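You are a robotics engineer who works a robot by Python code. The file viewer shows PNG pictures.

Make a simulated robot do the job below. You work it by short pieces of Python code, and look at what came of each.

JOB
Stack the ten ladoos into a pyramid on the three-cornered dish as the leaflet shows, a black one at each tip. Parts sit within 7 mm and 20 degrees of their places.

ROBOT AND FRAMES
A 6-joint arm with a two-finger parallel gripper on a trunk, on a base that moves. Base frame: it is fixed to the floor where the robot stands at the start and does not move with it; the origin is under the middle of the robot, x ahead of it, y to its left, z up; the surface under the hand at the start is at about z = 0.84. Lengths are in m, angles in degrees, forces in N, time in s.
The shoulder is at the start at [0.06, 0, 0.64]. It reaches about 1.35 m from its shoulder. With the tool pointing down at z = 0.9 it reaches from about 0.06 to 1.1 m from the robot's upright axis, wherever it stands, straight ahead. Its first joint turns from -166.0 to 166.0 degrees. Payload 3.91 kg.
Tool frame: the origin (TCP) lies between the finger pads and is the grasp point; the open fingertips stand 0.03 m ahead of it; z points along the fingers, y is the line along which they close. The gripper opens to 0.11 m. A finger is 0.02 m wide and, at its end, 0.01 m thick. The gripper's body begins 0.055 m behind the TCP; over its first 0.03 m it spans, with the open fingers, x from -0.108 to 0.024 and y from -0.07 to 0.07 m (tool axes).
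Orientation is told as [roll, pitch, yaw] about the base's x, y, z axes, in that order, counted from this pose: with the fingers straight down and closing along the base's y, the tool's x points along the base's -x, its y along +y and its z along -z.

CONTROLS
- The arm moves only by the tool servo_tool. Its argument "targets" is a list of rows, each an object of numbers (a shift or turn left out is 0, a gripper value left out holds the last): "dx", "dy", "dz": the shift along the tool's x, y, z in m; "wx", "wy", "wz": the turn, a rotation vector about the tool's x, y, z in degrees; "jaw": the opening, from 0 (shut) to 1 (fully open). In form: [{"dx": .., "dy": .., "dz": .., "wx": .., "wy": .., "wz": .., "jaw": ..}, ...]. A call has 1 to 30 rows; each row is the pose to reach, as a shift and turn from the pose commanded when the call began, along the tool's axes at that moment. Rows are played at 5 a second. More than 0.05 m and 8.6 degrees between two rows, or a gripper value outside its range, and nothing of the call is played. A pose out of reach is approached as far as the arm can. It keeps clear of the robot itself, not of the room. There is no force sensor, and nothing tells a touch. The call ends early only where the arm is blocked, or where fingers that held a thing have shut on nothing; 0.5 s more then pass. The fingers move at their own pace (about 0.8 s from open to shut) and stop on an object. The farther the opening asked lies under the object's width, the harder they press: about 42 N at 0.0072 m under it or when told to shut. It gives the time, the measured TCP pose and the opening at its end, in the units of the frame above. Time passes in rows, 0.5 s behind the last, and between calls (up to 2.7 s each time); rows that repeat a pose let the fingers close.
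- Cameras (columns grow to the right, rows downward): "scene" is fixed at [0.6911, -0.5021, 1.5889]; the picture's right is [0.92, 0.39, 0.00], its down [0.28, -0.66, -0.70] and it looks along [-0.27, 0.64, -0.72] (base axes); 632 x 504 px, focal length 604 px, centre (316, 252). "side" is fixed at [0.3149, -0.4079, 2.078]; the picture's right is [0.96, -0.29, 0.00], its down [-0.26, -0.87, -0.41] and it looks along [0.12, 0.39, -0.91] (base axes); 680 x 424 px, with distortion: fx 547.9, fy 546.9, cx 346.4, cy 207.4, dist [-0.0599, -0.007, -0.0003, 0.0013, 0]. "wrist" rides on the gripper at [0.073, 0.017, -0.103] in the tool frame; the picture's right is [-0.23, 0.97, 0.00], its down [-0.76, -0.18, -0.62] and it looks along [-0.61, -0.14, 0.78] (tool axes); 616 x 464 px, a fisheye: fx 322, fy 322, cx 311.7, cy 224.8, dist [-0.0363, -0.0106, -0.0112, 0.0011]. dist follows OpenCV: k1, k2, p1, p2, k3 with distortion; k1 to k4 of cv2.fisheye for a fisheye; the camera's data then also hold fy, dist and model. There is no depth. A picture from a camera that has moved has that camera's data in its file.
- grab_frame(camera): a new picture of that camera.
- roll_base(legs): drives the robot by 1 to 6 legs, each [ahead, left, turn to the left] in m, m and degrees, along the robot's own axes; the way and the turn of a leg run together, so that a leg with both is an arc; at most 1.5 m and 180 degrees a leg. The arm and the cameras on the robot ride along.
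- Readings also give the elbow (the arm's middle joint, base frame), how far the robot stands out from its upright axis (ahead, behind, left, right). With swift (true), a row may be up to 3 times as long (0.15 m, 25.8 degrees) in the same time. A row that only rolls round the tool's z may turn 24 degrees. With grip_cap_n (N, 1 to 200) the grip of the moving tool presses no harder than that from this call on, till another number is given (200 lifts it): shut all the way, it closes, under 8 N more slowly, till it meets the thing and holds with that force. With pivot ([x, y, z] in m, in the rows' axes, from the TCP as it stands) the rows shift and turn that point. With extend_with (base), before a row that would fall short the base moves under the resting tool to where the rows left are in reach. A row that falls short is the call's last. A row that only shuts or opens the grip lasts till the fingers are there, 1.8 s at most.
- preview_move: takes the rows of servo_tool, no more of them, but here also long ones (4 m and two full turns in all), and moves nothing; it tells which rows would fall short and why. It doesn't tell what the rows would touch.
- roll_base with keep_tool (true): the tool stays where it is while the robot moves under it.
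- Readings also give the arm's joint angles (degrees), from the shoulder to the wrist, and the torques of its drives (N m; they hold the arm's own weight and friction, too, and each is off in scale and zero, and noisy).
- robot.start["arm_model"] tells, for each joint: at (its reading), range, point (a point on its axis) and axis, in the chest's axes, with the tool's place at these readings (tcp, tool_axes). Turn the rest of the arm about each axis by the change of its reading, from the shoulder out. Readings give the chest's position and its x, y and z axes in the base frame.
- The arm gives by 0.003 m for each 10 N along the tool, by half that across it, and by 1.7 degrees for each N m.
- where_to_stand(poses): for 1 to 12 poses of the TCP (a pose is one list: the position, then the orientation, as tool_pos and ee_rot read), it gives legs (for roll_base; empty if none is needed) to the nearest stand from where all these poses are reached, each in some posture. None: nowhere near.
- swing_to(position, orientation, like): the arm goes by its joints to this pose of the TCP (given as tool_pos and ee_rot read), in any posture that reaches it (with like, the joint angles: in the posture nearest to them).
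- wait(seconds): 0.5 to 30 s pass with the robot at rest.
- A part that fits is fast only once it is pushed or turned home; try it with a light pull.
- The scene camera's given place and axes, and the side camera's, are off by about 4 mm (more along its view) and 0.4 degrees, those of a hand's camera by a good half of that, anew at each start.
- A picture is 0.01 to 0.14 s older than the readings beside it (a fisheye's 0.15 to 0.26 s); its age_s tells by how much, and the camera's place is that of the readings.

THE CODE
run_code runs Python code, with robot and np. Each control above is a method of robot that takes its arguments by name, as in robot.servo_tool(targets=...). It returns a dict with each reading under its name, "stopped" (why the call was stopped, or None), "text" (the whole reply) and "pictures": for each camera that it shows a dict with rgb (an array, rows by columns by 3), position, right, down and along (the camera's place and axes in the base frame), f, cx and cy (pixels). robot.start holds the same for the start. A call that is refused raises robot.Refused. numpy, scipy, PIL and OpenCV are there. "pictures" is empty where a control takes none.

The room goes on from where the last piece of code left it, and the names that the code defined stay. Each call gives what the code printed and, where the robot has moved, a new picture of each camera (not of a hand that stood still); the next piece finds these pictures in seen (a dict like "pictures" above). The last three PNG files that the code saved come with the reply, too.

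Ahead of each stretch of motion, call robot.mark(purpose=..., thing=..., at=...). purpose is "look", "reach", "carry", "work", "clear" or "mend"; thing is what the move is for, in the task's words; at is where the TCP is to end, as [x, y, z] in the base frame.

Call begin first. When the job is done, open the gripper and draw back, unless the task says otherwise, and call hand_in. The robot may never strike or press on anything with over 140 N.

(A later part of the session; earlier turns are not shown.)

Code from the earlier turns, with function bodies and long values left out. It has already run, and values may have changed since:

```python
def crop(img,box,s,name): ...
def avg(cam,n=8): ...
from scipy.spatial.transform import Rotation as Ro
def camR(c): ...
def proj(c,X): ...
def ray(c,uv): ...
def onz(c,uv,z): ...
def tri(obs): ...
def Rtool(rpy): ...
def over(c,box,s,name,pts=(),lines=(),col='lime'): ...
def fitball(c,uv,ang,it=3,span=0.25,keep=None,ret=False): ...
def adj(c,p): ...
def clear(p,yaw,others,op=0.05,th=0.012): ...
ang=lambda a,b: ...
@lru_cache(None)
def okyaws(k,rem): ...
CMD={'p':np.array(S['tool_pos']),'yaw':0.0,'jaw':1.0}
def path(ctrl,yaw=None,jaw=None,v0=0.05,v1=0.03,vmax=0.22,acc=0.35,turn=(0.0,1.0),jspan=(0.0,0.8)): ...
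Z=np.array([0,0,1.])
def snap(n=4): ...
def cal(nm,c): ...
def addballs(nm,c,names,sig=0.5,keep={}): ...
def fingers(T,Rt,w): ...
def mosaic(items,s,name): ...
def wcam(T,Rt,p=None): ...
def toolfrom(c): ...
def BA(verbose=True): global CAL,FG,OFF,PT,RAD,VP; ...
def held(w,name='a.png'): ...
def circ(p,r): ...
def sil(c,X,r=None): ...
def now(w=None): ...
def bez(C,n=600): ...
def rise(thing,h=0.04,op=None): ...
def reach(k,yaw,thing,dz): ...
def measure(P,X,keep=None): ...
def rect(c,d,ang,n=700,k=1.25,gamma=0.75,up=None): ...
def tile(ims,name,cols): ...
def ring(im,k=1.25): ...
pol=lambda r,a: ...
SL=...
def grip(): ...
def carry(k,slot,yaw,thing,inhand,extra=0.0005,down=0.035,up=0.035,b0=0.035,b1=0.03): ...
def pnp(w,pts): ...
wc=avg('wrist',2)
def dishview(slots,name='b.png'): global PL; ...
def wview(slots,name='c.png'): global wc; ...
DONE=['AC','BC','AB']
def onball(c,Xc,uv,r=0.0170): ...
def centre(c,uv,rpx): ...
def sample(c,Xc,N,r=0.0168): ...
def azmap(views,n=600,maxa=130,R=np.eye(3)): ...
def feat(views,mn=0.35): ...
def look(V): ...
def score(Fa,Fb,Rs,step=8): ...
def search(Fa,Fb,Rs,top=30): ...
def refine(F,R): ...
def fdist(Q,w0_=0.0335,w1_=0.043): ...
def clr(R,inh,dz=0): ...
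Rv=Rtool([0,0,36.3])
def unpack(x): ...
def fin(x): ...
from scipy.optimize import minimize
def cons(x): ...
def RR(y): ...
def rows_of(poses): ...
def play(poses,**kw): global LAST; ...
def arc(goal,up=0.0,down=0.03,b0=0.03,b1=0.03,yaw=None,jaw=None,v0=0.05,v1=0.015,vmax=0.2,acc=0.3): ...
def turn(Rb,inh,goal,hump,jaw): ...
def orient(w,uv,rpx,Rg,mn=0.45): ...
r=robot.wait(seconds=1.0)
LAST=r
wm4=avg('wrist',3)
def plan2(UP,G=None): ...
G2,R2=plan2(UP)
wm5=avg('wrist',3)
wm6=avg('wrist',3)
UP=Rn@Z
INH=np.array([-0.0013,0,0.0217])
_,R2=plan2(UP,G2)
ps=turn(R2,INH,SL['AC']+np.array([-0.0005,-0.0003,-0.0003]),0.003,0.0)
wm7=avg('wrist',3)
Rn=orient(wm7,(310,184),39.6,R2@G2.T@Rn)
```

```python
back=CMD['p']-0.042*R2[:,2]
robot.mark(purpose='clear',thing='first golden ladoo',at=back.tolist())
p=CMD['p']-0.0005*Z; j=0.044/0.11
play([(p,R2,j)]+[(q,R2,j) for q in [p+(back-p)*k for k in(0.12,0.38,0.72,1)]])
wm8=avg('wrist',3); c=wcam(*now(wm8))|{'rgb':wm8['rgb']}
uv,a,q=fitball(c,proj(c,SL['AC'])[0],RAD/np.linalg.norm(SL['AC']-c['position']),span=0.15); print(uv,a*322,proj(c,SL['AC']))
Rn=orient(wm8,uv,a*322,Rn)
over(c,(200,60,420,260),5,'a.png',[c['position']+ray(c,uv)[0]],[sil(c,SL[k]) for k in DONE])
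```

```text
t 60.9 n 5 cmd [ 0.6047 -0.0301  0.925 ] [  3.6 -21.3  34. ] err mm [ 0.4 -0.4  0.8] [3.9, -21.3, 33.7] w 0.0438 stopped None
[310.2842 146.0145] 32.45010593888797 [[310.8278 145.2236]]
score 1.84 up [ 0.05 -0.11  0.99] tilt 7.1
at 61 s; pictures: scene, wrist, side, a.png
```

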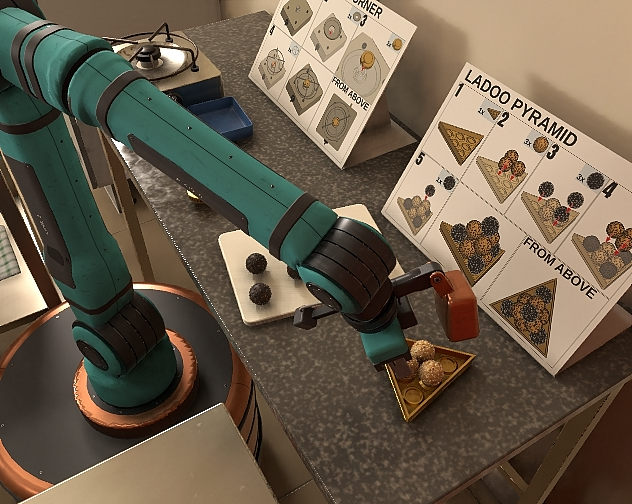

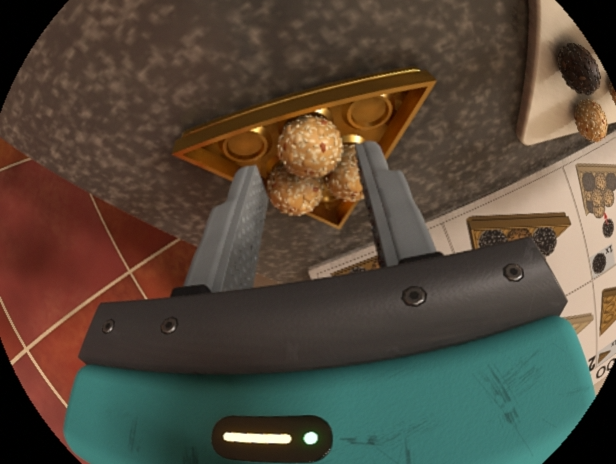

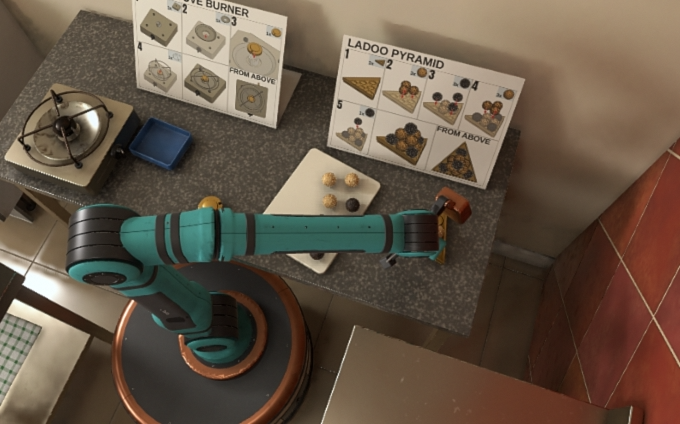

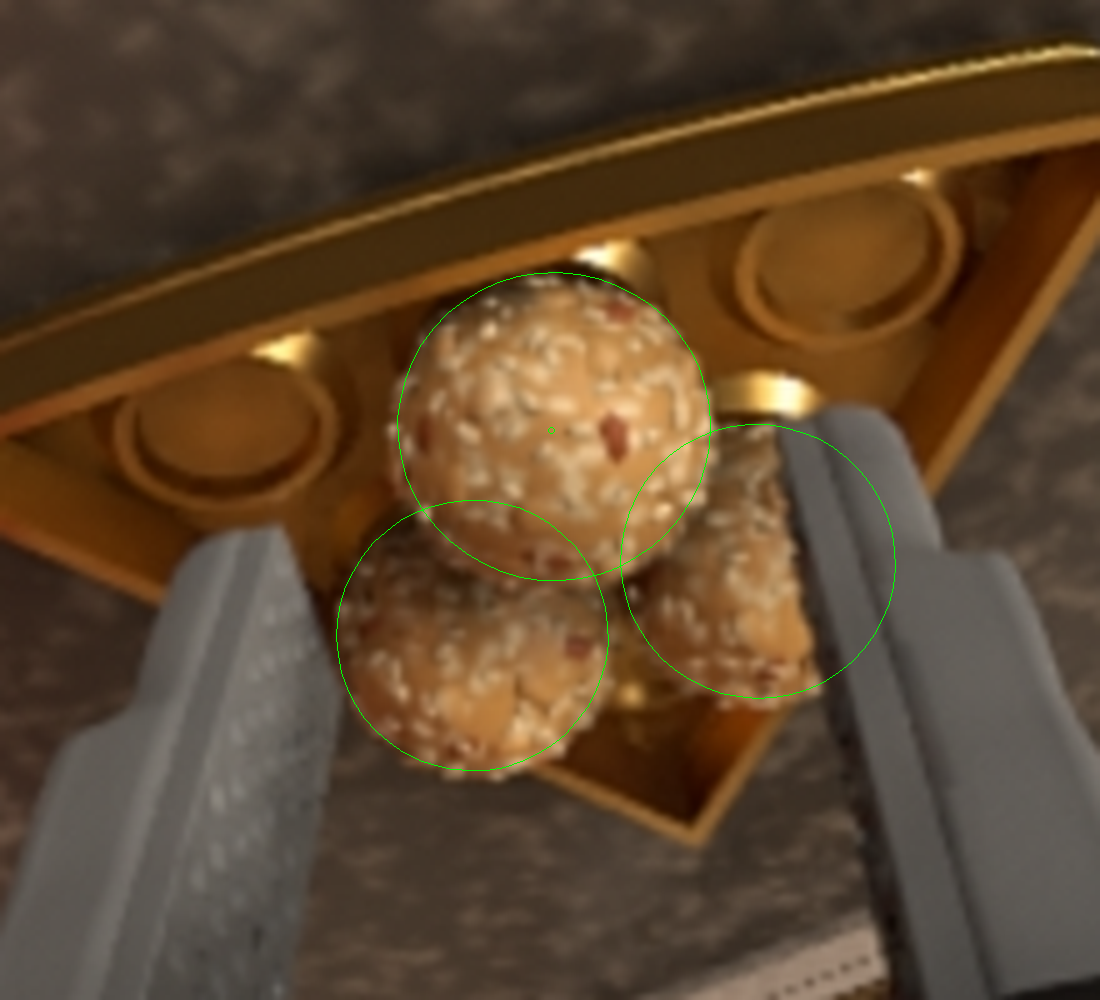

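```python
OFB=np.array([0.0005,0.0003,0.0007])
reach('k2',36.3,'first black ladoo',0.022)
dishview(DONE)
```

```text
t 63.7 n 12 cmd [0.3729 0.024  0.8913] [ 0.   0.  36.3] err mm [0.1 0.8 0.3] [0.3, -0.1, 36.4] w 0.0496 stopped None
held: uv [306.9 178.7] in tool [ 0.001  -0.0009  0.0228] fit 0.007  if x=0: [ 0.     -0.0012  0.0246]
tool-cmd [0.0003 0.0012 0.0011] expected [ 0.0004 -0.001   0.0223]
at 64 s; pictures: scene, wrist, side, a.png, b.png
```

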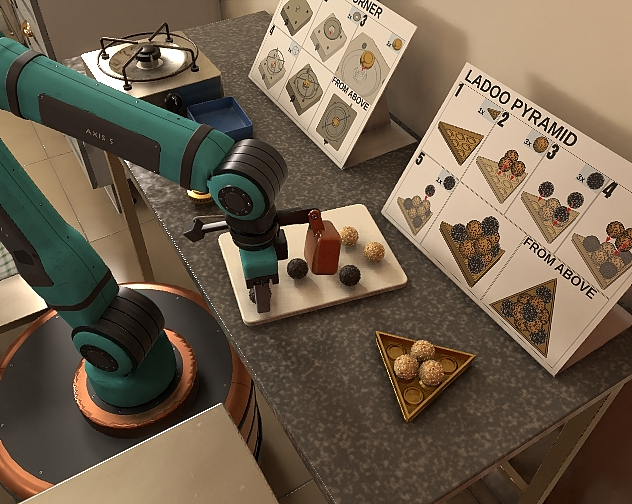

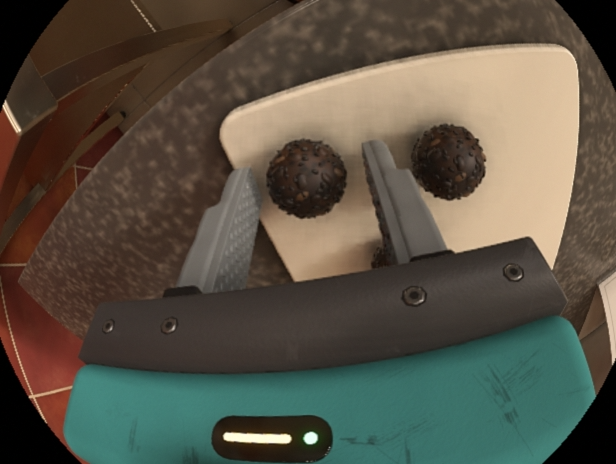

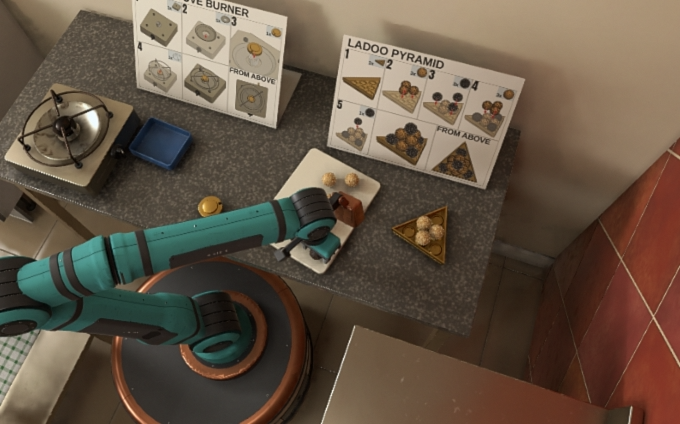

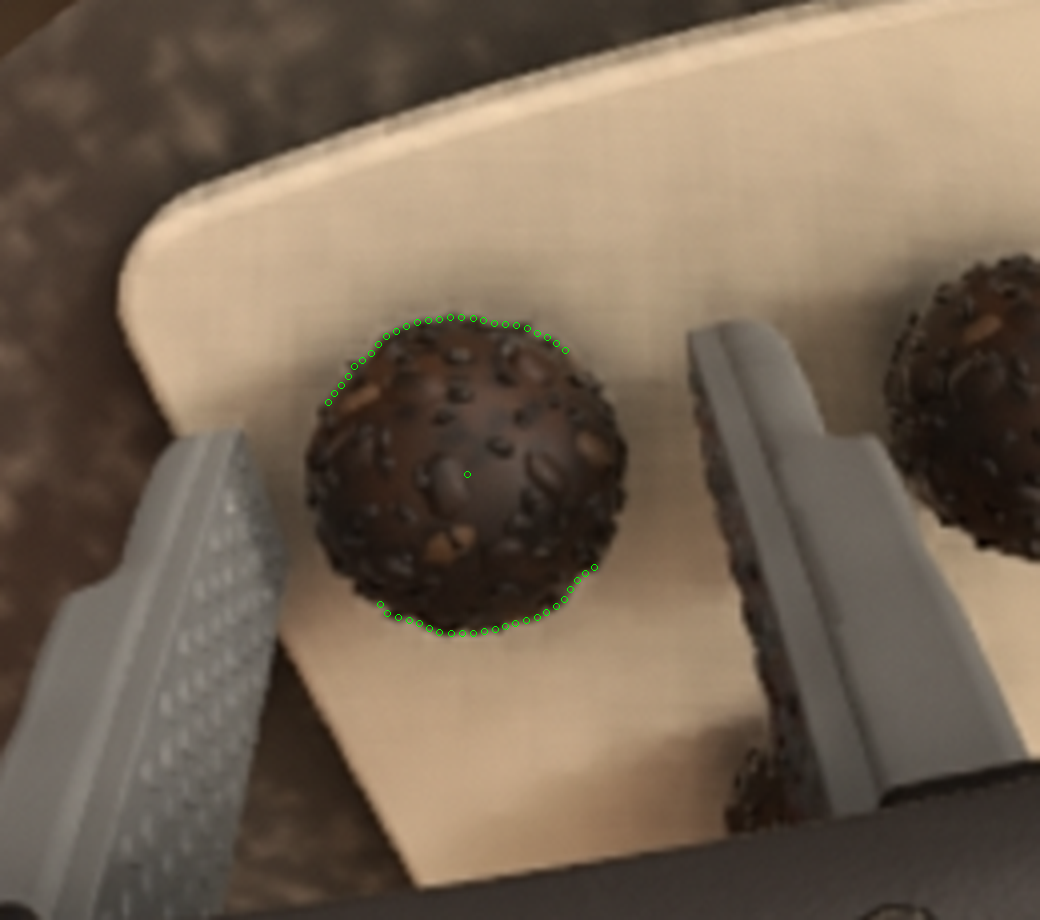

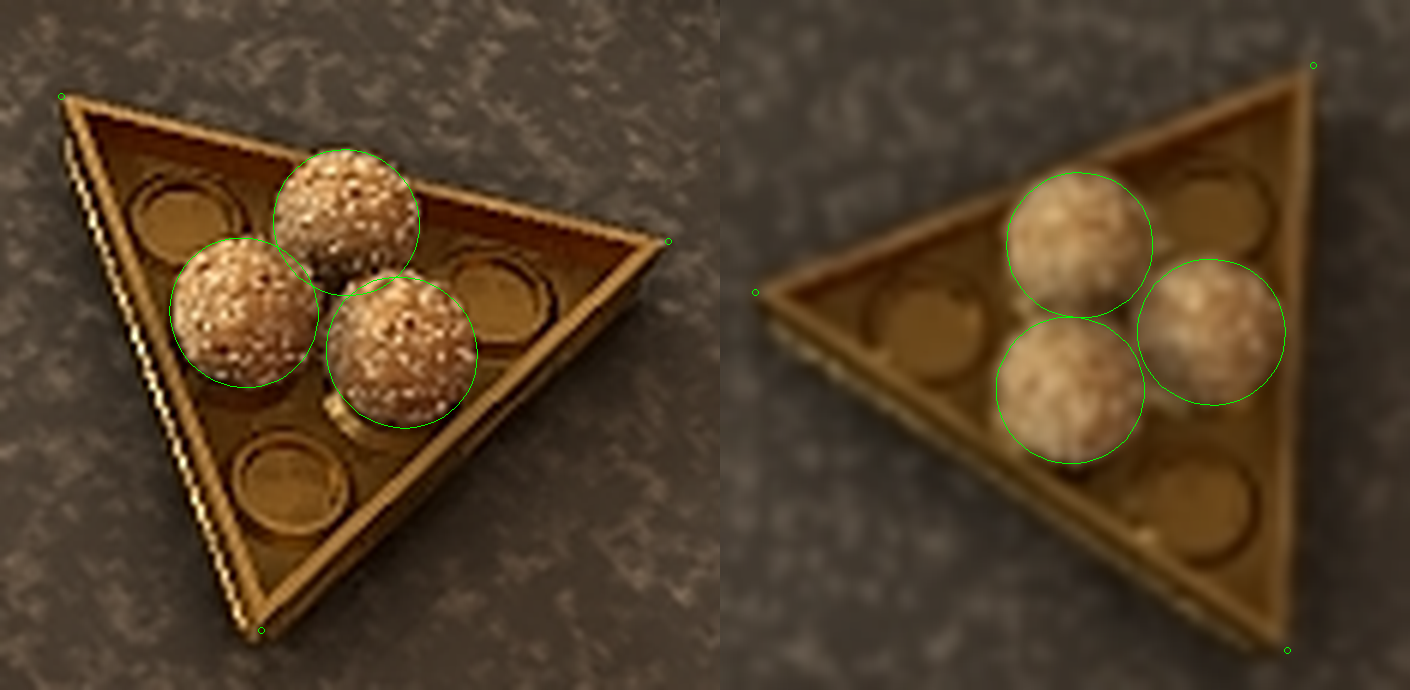

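```python
OFD=np.array([0.0,0.0009,0.0])
Xb=grip(); WG={'k2':avg('wrist',2)}
def inhand(Xb): return [float(np.clip(Xb[0],-0.0012,0.0012)),0,float(np.clip(Xb[2],0.0215,0.0235))]
ih=inhand(Xb)
carry('k2','B',36.3,'first black ladoo',ih,extra=0.8905-0.8665-ih[2],down=0.043,up=0.03)
```

```text
t 64.9 n 1 cmd [0.3729 0.024  0.8913] [ 0.   0.  36.3] err mm [-0.2  0.6  0.4] [0.0, 0.0, 36.5] w 0.0334 stopped None
held: uv [310.  179.5] in tool [0.0006 0.0004 0.0222] fit 0.012  if x=0: [0.     0.0003 0.0234]
{'g1': 3.5, 'g3': 2.8}
t 68.7 n 17 cmd [0.6759 0.025  0.8905] [ 0.   0.  36.3] err mm [ 0.7  0.8 -0.4] [0.0, 0.1, 36.5] w 0.0334 stopped None
held: uv [306.  177.9] in tool [ 0.0053 -0.0001  0.016 ] fit 0.019  if x=0: [ 0.     -0.0016  0.0255]
tool-cmd [ 0.0006  0.0018 -0.0001] ball-slot [0.0006 0.0009 0.0017]
at 69 s; pictures: scene, wrist, side, a.png, b.png
```

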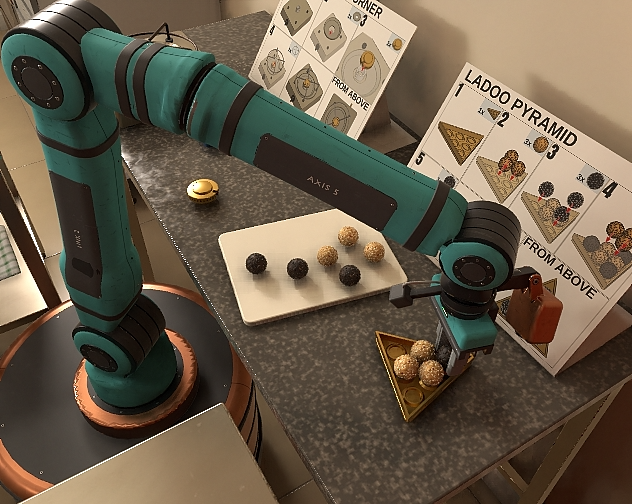

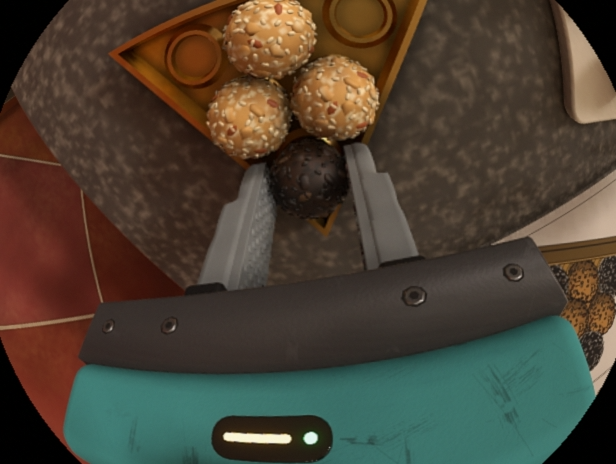

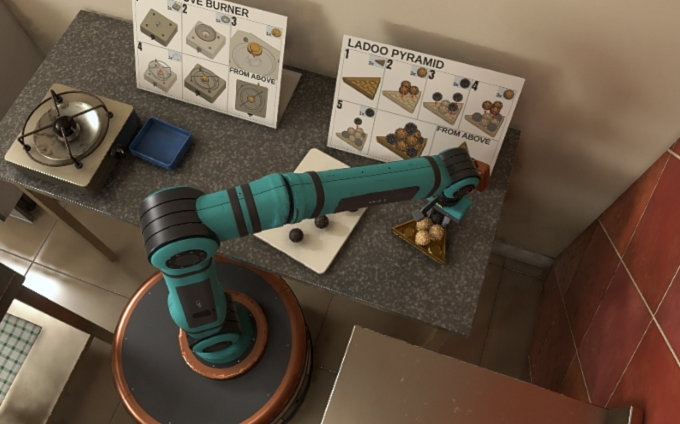

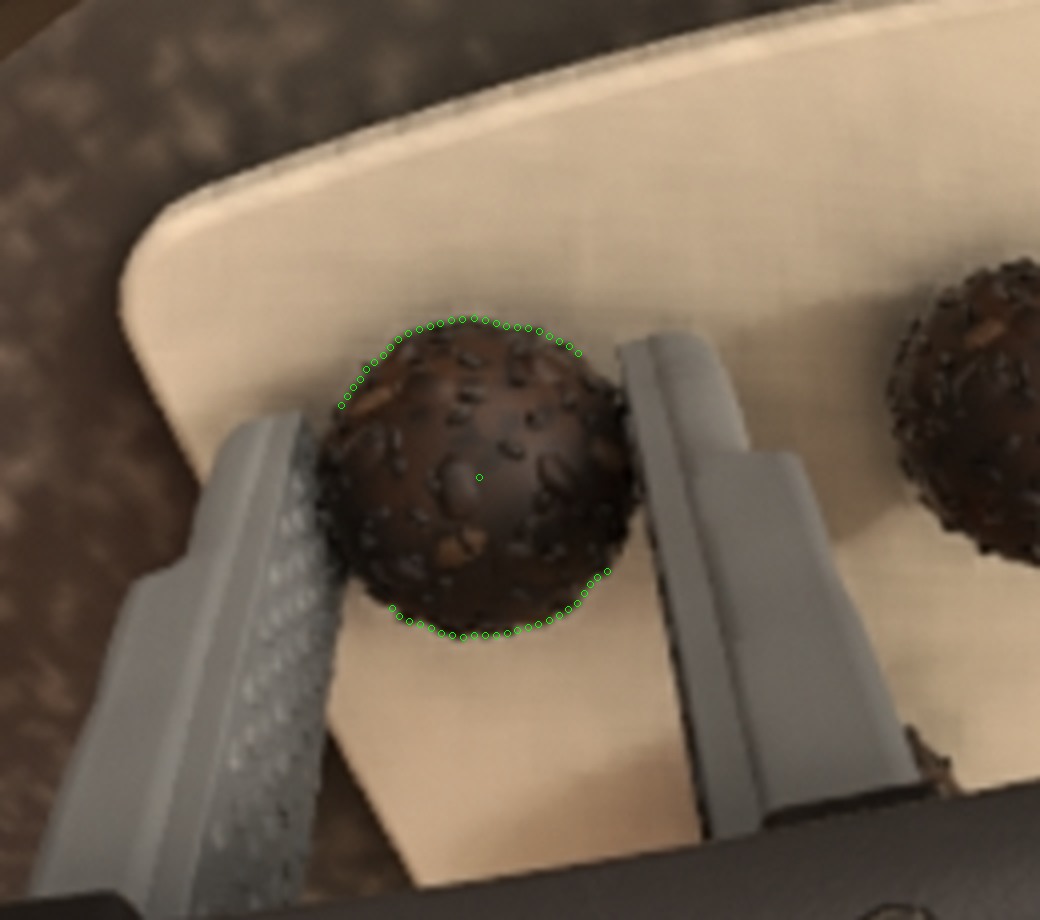

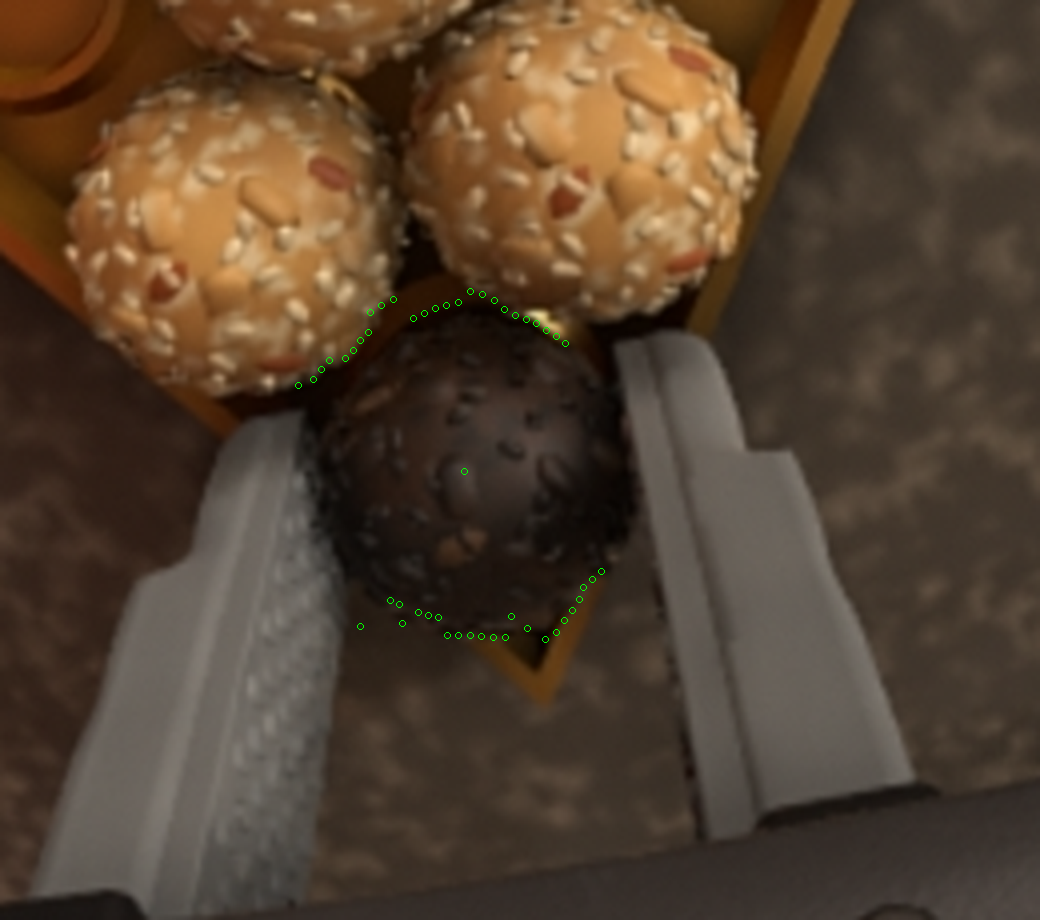

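```python
rise('first black ladoo',op=0.044); DONE.append('B'); wview(DONE); WR={'B':wc}
reach('k4',-23.7,'second black ladoo',0.022)
dishview(DONE)
```

```text
t 70.2 n 4 cmd [0.6759 0.025  0.9305] [ 0.   0.  36.3] err mm [ 1.7 -1.   0.8] [0.1, 0.1, 36.5] w 0.0435 stopped None
t 73.1 n 13 cmd [0.4882 0.1158 0.8913] [  0.    0.  -23.7] err mm [0.4 0.9 1.6] [0.0, 0.4, -23.8] w 0.0496 stopped None
held: uv [309.6 178.4] in tool [0.001  0.0003 0.0226] fit 0.008  if x=0: [0.     0.0001 0.0243]
tool-cmd [0.0001 0.0019 0.002 ] expected [-0.0012 -0.0012  0.0233]
at 73 s; pictures: scene, wrist, side, c.png, a.png, b.png
```

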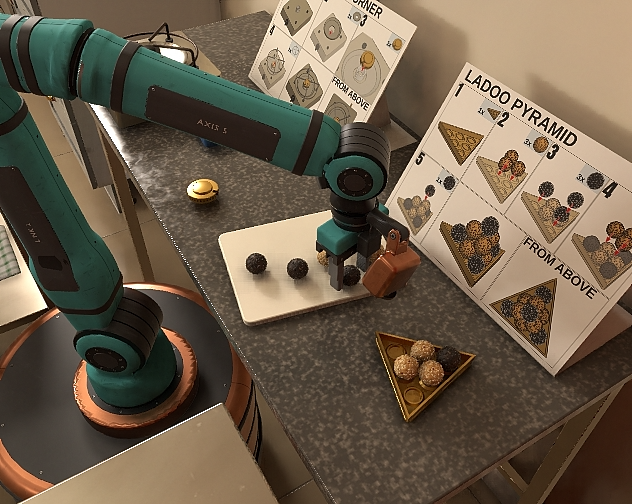

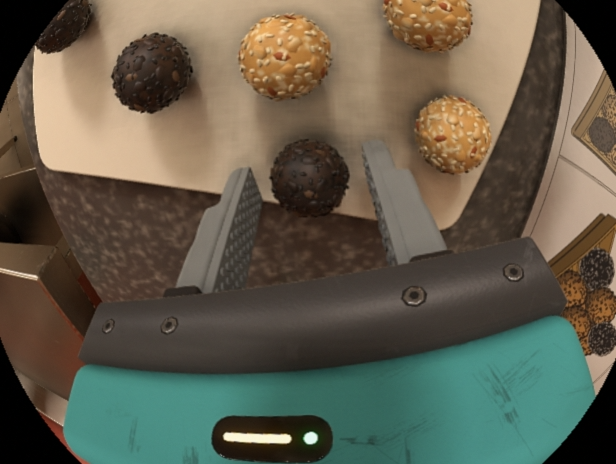

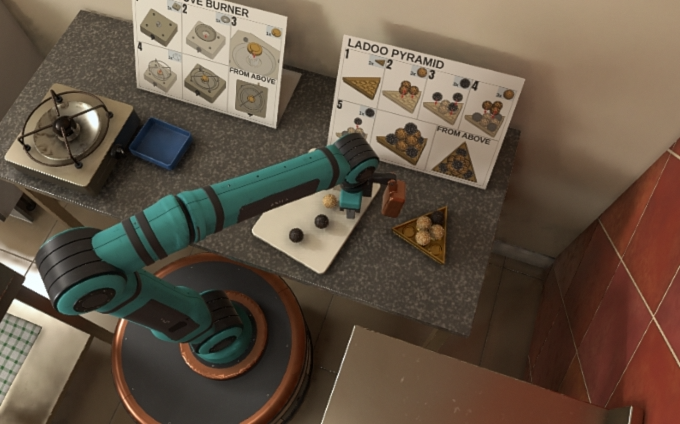

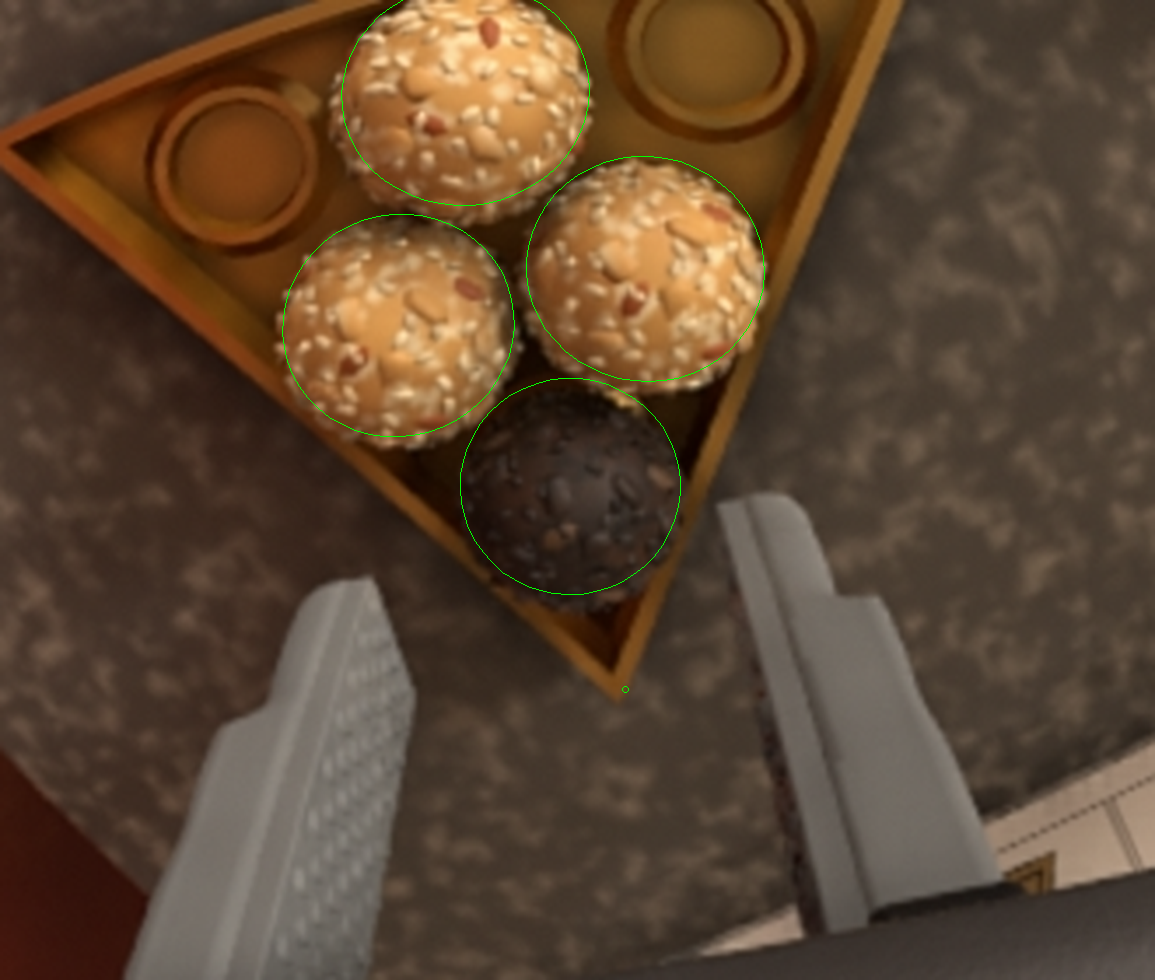

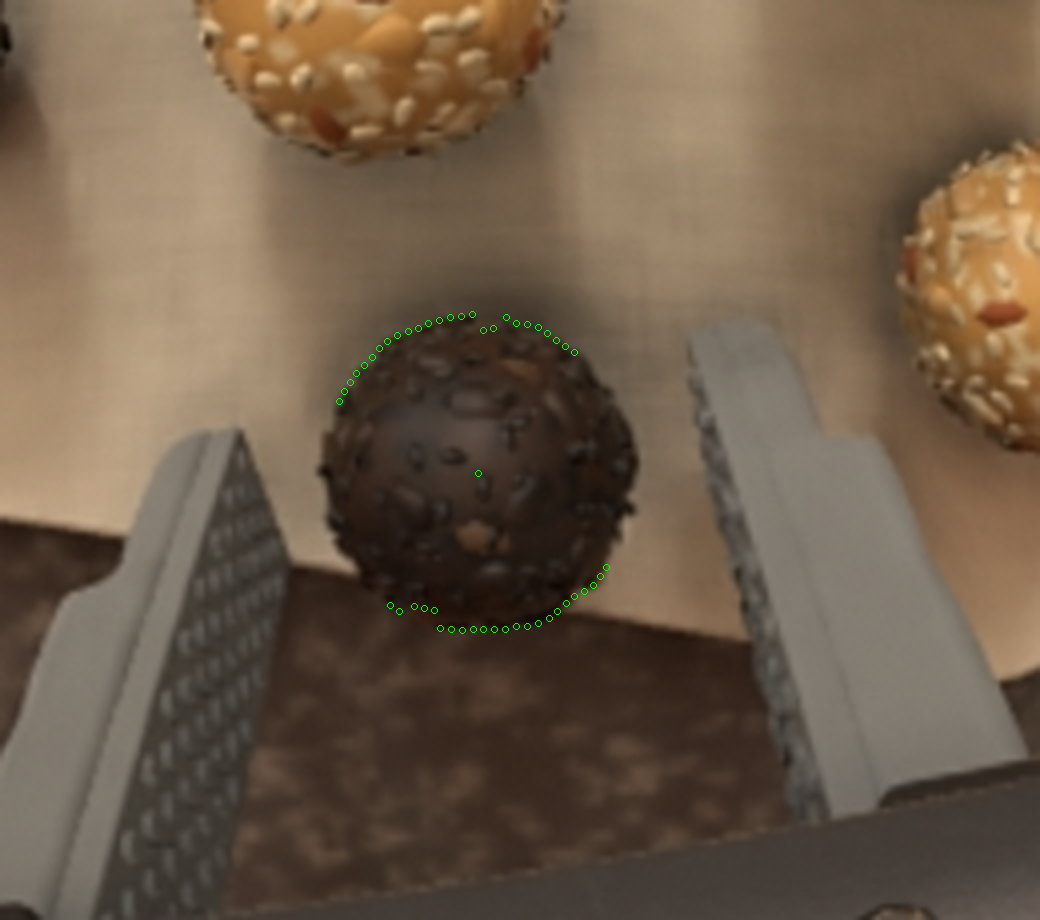

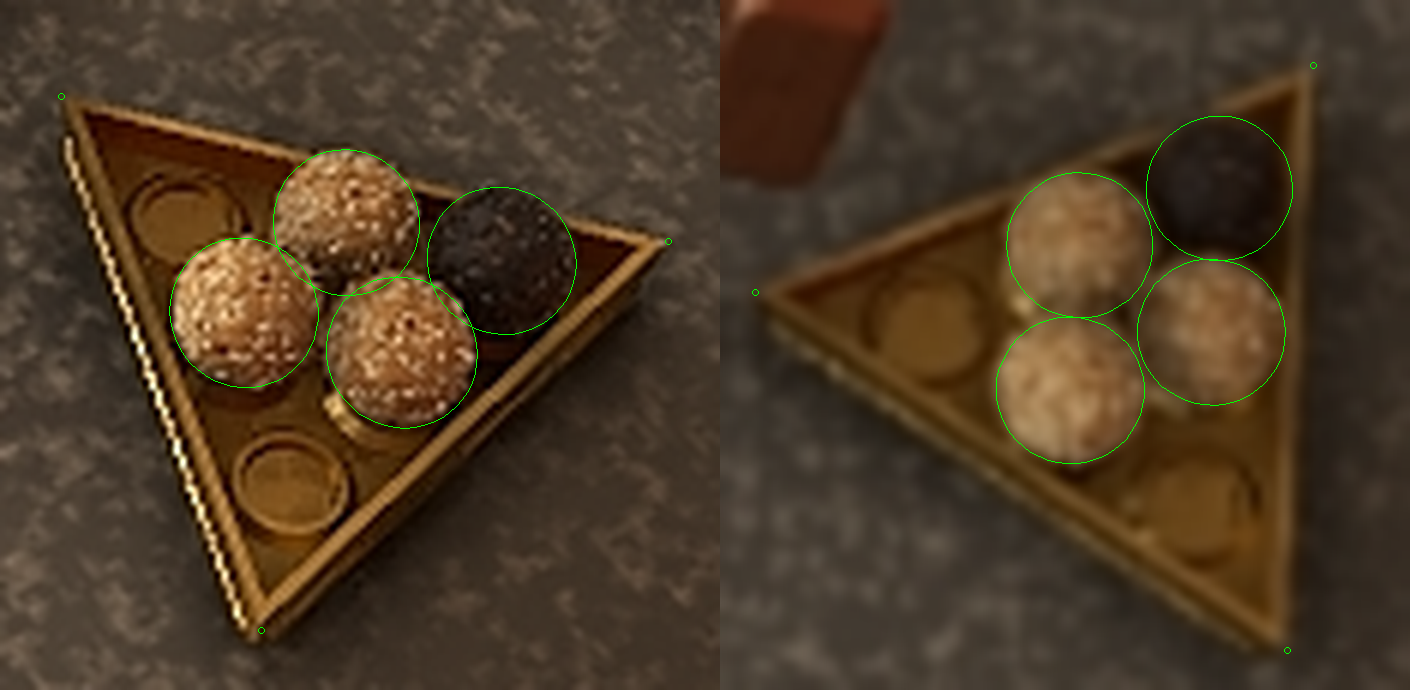

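```python
Xb=grip(); WG['k4']=avg('wrist',2); ih=inhand(Xb)
carry('k4','A',-23.7,'second black ladoo',ih,extra=0.8905-0.8665-ih[2],down=0.035,up=0.025,b0=0.025,b1=0.02)
```

```text
t 74.4 n 1 cmd [0.4882 0.1158 0.8913] [  0.    0.  -23.7] err mm [ 0.4 -0.2  1.7] [0.3, 0.2, -23.7] w 0.0334 stopped None
held: uv [310.  181.6] in tool [0.0009 0.0005 0.0199] fit 0.008  if x=0: [0.     0.0003 0.0215]
{'g1': 2.4, 'g2': 1.6}
t 77.2 n 12 cmd [0.6017 0.016  0.8905] [  0.    0.  -23.7] err mm [-0.1 -0.6  2.3] [0.3, 0.2, -23.7] w 0.0334 stopped None
held: uv [308.9 181.7] in tool [0.0011 0.0001 0.0198] fit 0.022  if x=0: [ 0.     -0.0002  0.0216]
tool-cmd [0.0003 0.001  0.0013] ball-slot [0.0002 0.0003 0.0038]
at 77 s; pictures: scene, wrist, side, a.png, b.png
```

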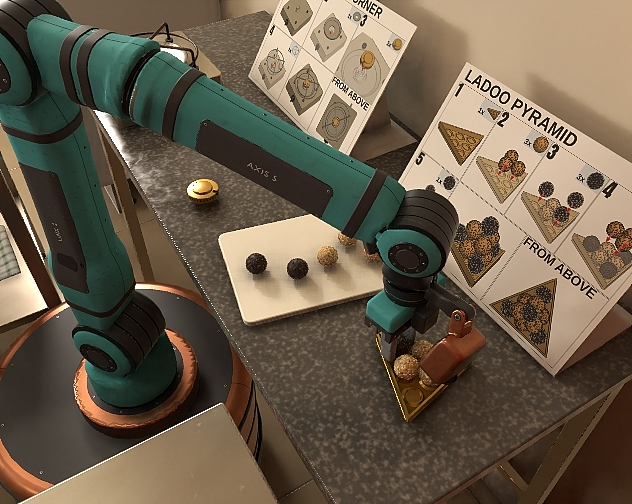

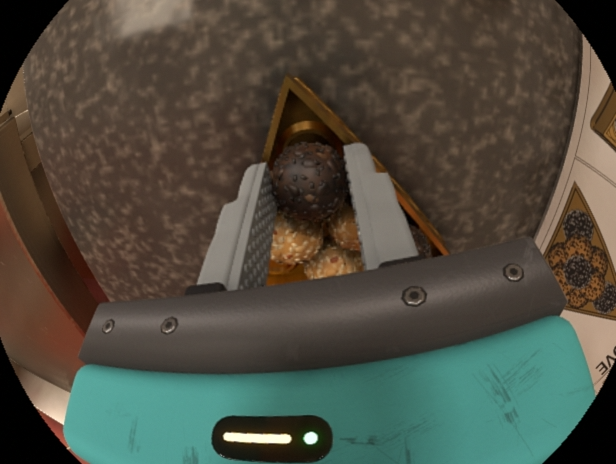

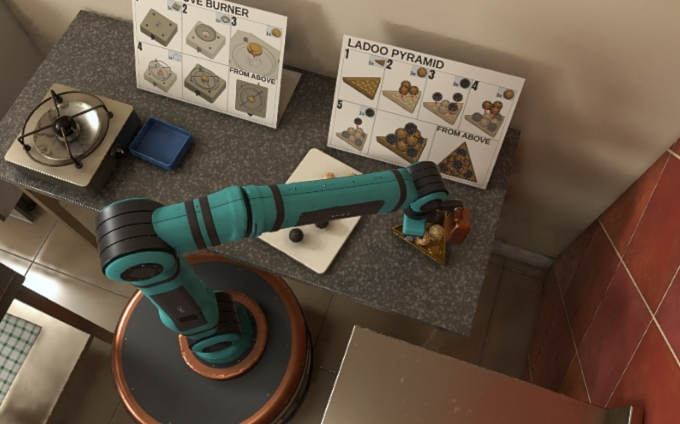

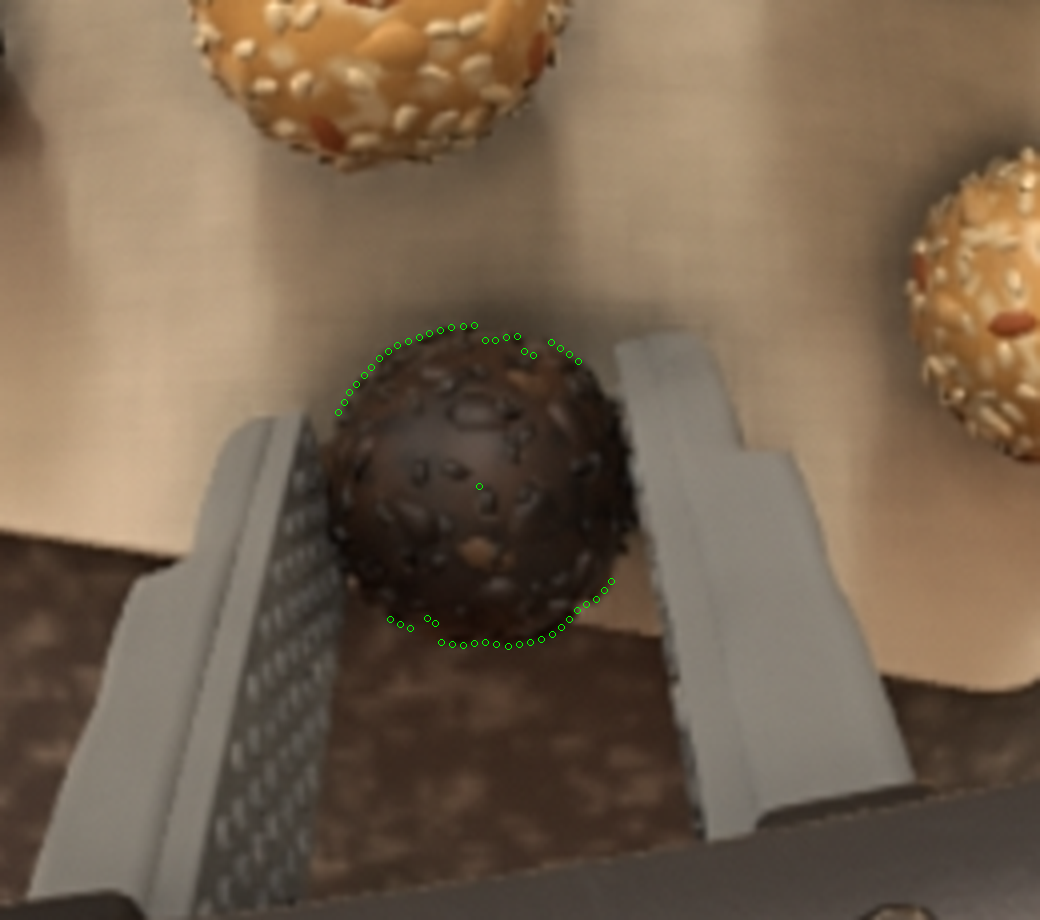

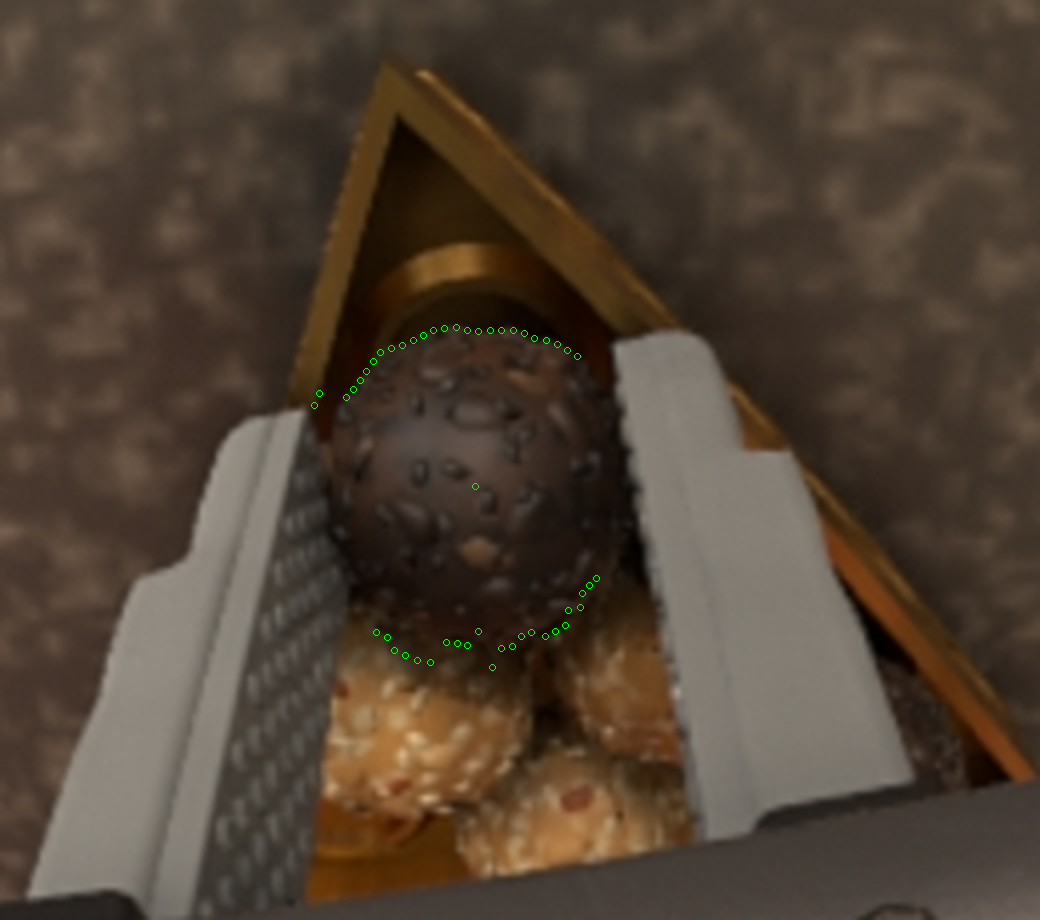

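```python
print(LAST['joint torques'])
w=avg('wrist',2); T,Rt=now(w); c=wcam(T,Rt)|{'rgb':w['rgb']}
print(onz(c,(287,74.3),0.8596)[0]-PT['A'])
over(c,(220,50,470,290),4.5,'a.png',[PT['A']],[np.linspace(PT[a],PT[b],30) for a,b in('AB','AC')]+[circ(PT['rA'],0.0128)]+[sil(c,SL[k]) for k in DONE+['A']])
cs=cal('scene',avg('scene',4)); over(cs,(365,315,445,385),12,'b.png',[PT['A']],[sil(cs,SL['A'])]+fingers(T,Rt,0.036))
```

```text
[0.86, -23.64, 0.06, -19.99, -0.05, -0.17, -0.04]
[-0.0014  0.0023  0.    ]
at 77 s; pictures: a.png, b.png
```

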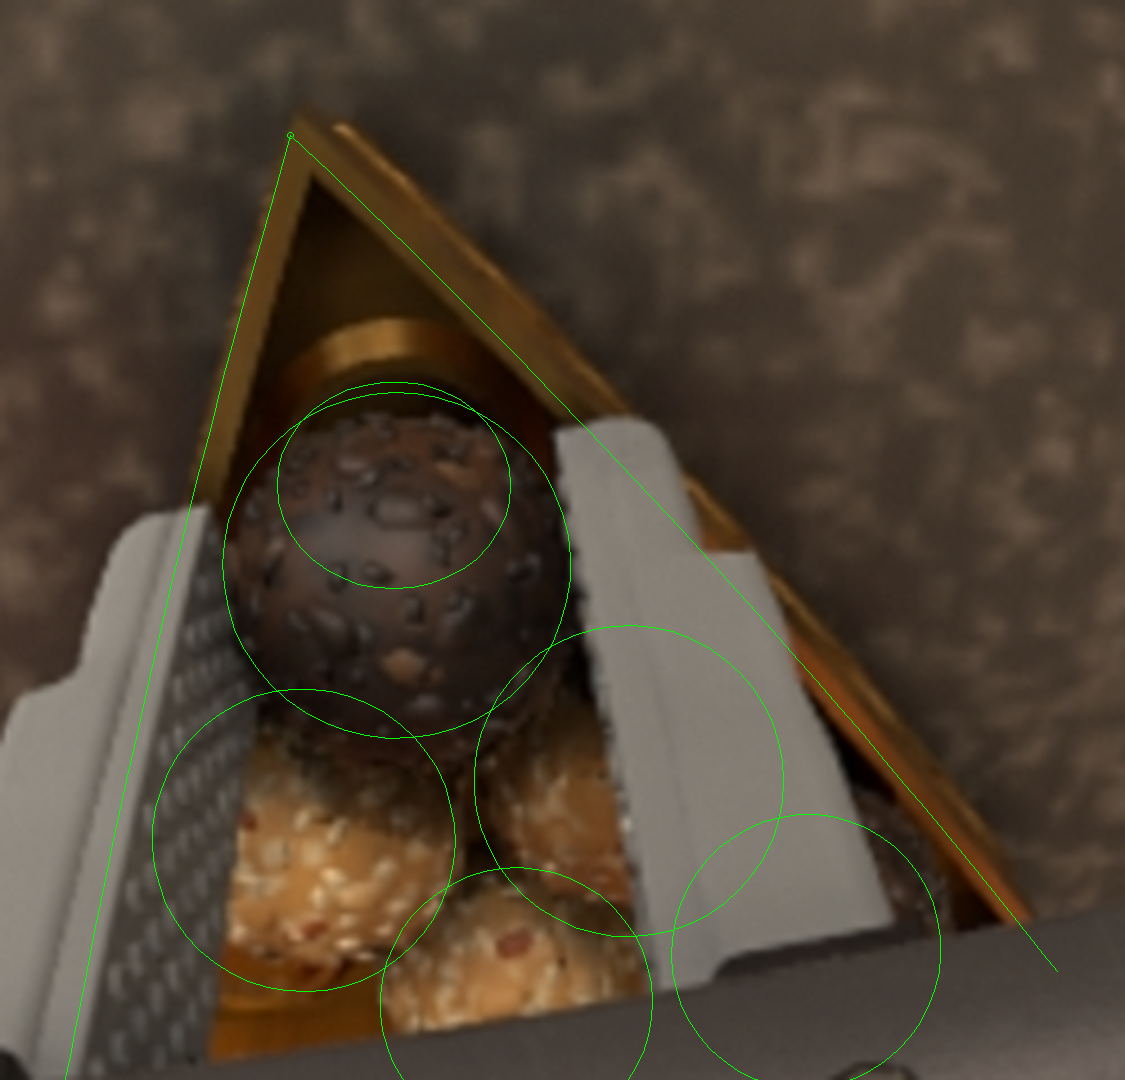

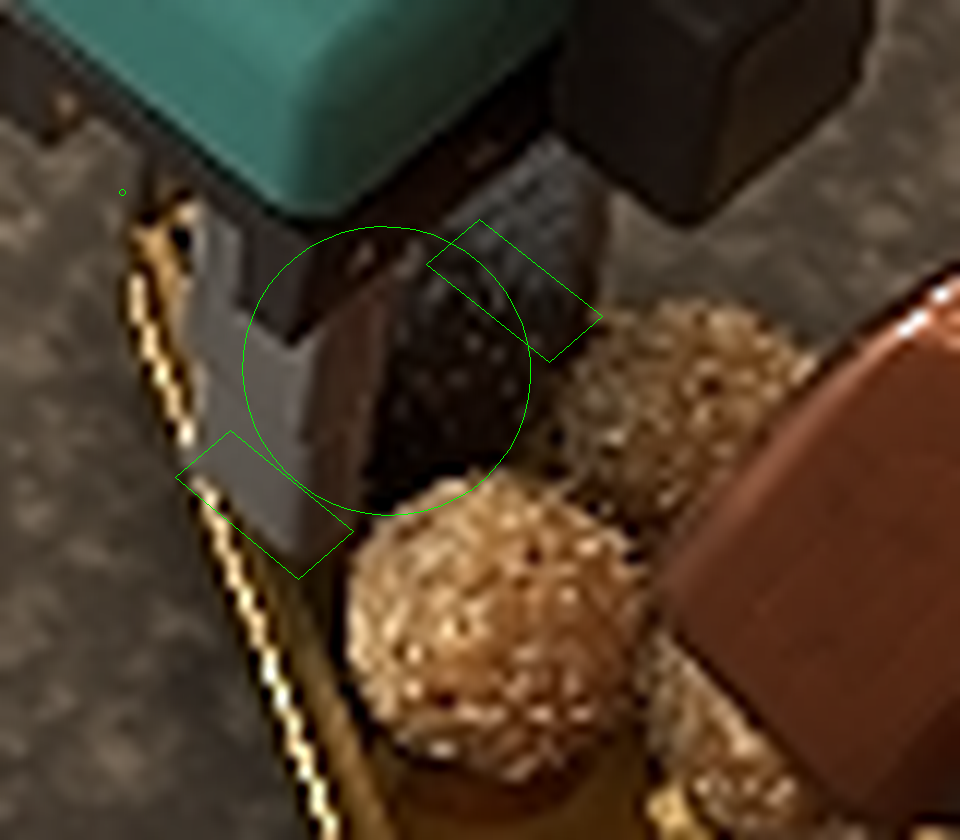

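```python
def rise(thing,h=0.04,op=0.044,shift=None):
    p0=CMD['p']+(0 if shift is None else np.array(shift)); p=p0+h*Z; robot.mark(purpose='clear',thing=thing,at=p.tolist())
    j=op/0.11; y=CMD['yaw']
    play(([] if shift is None else [(p0,y,CMD['jaw'])])+[(p0,y,j)]+[(p0+h*k*Z,y,j) for k in(0.12,0.38,0.72,1)])
rise('second black ladoo',shift=[-0.0009,0.0009,-0.001]); DONE.append('A'); wview(DONE); WR['A']=wc
reach('k1',-83.7,'third black ladoo',0.0225)
dishview(DONE)
```

```text
t 79.0 n 6 cmd [0.6008 0.0169 0.9295] [  0.    0.  -23.7] err mm [1.4 0.7 0.8] [0.3, 0.2, -23.7] w 0.0435 stopped None
t 82.3 n 14 cmd [0.3377 0.0797 0.8918] [  0.    0.  -83.7] err mm [-0.4  0.5  1.3] [-0.3, -0.2, -83.8] w 0.0497 stopped None
held: uv [308.8 177.6] in tool [ 0.001  -0.      0.0234] fit 0.013  if x=0: [ 0.     -0.0003  0.0252]
tool-cmd [0.0004 0.0015 0.0018] expected [-0.0012  0.0001  0.0236]
at 82 s; pictures: scene, wrist, side, c.png, a.png, b.png
```

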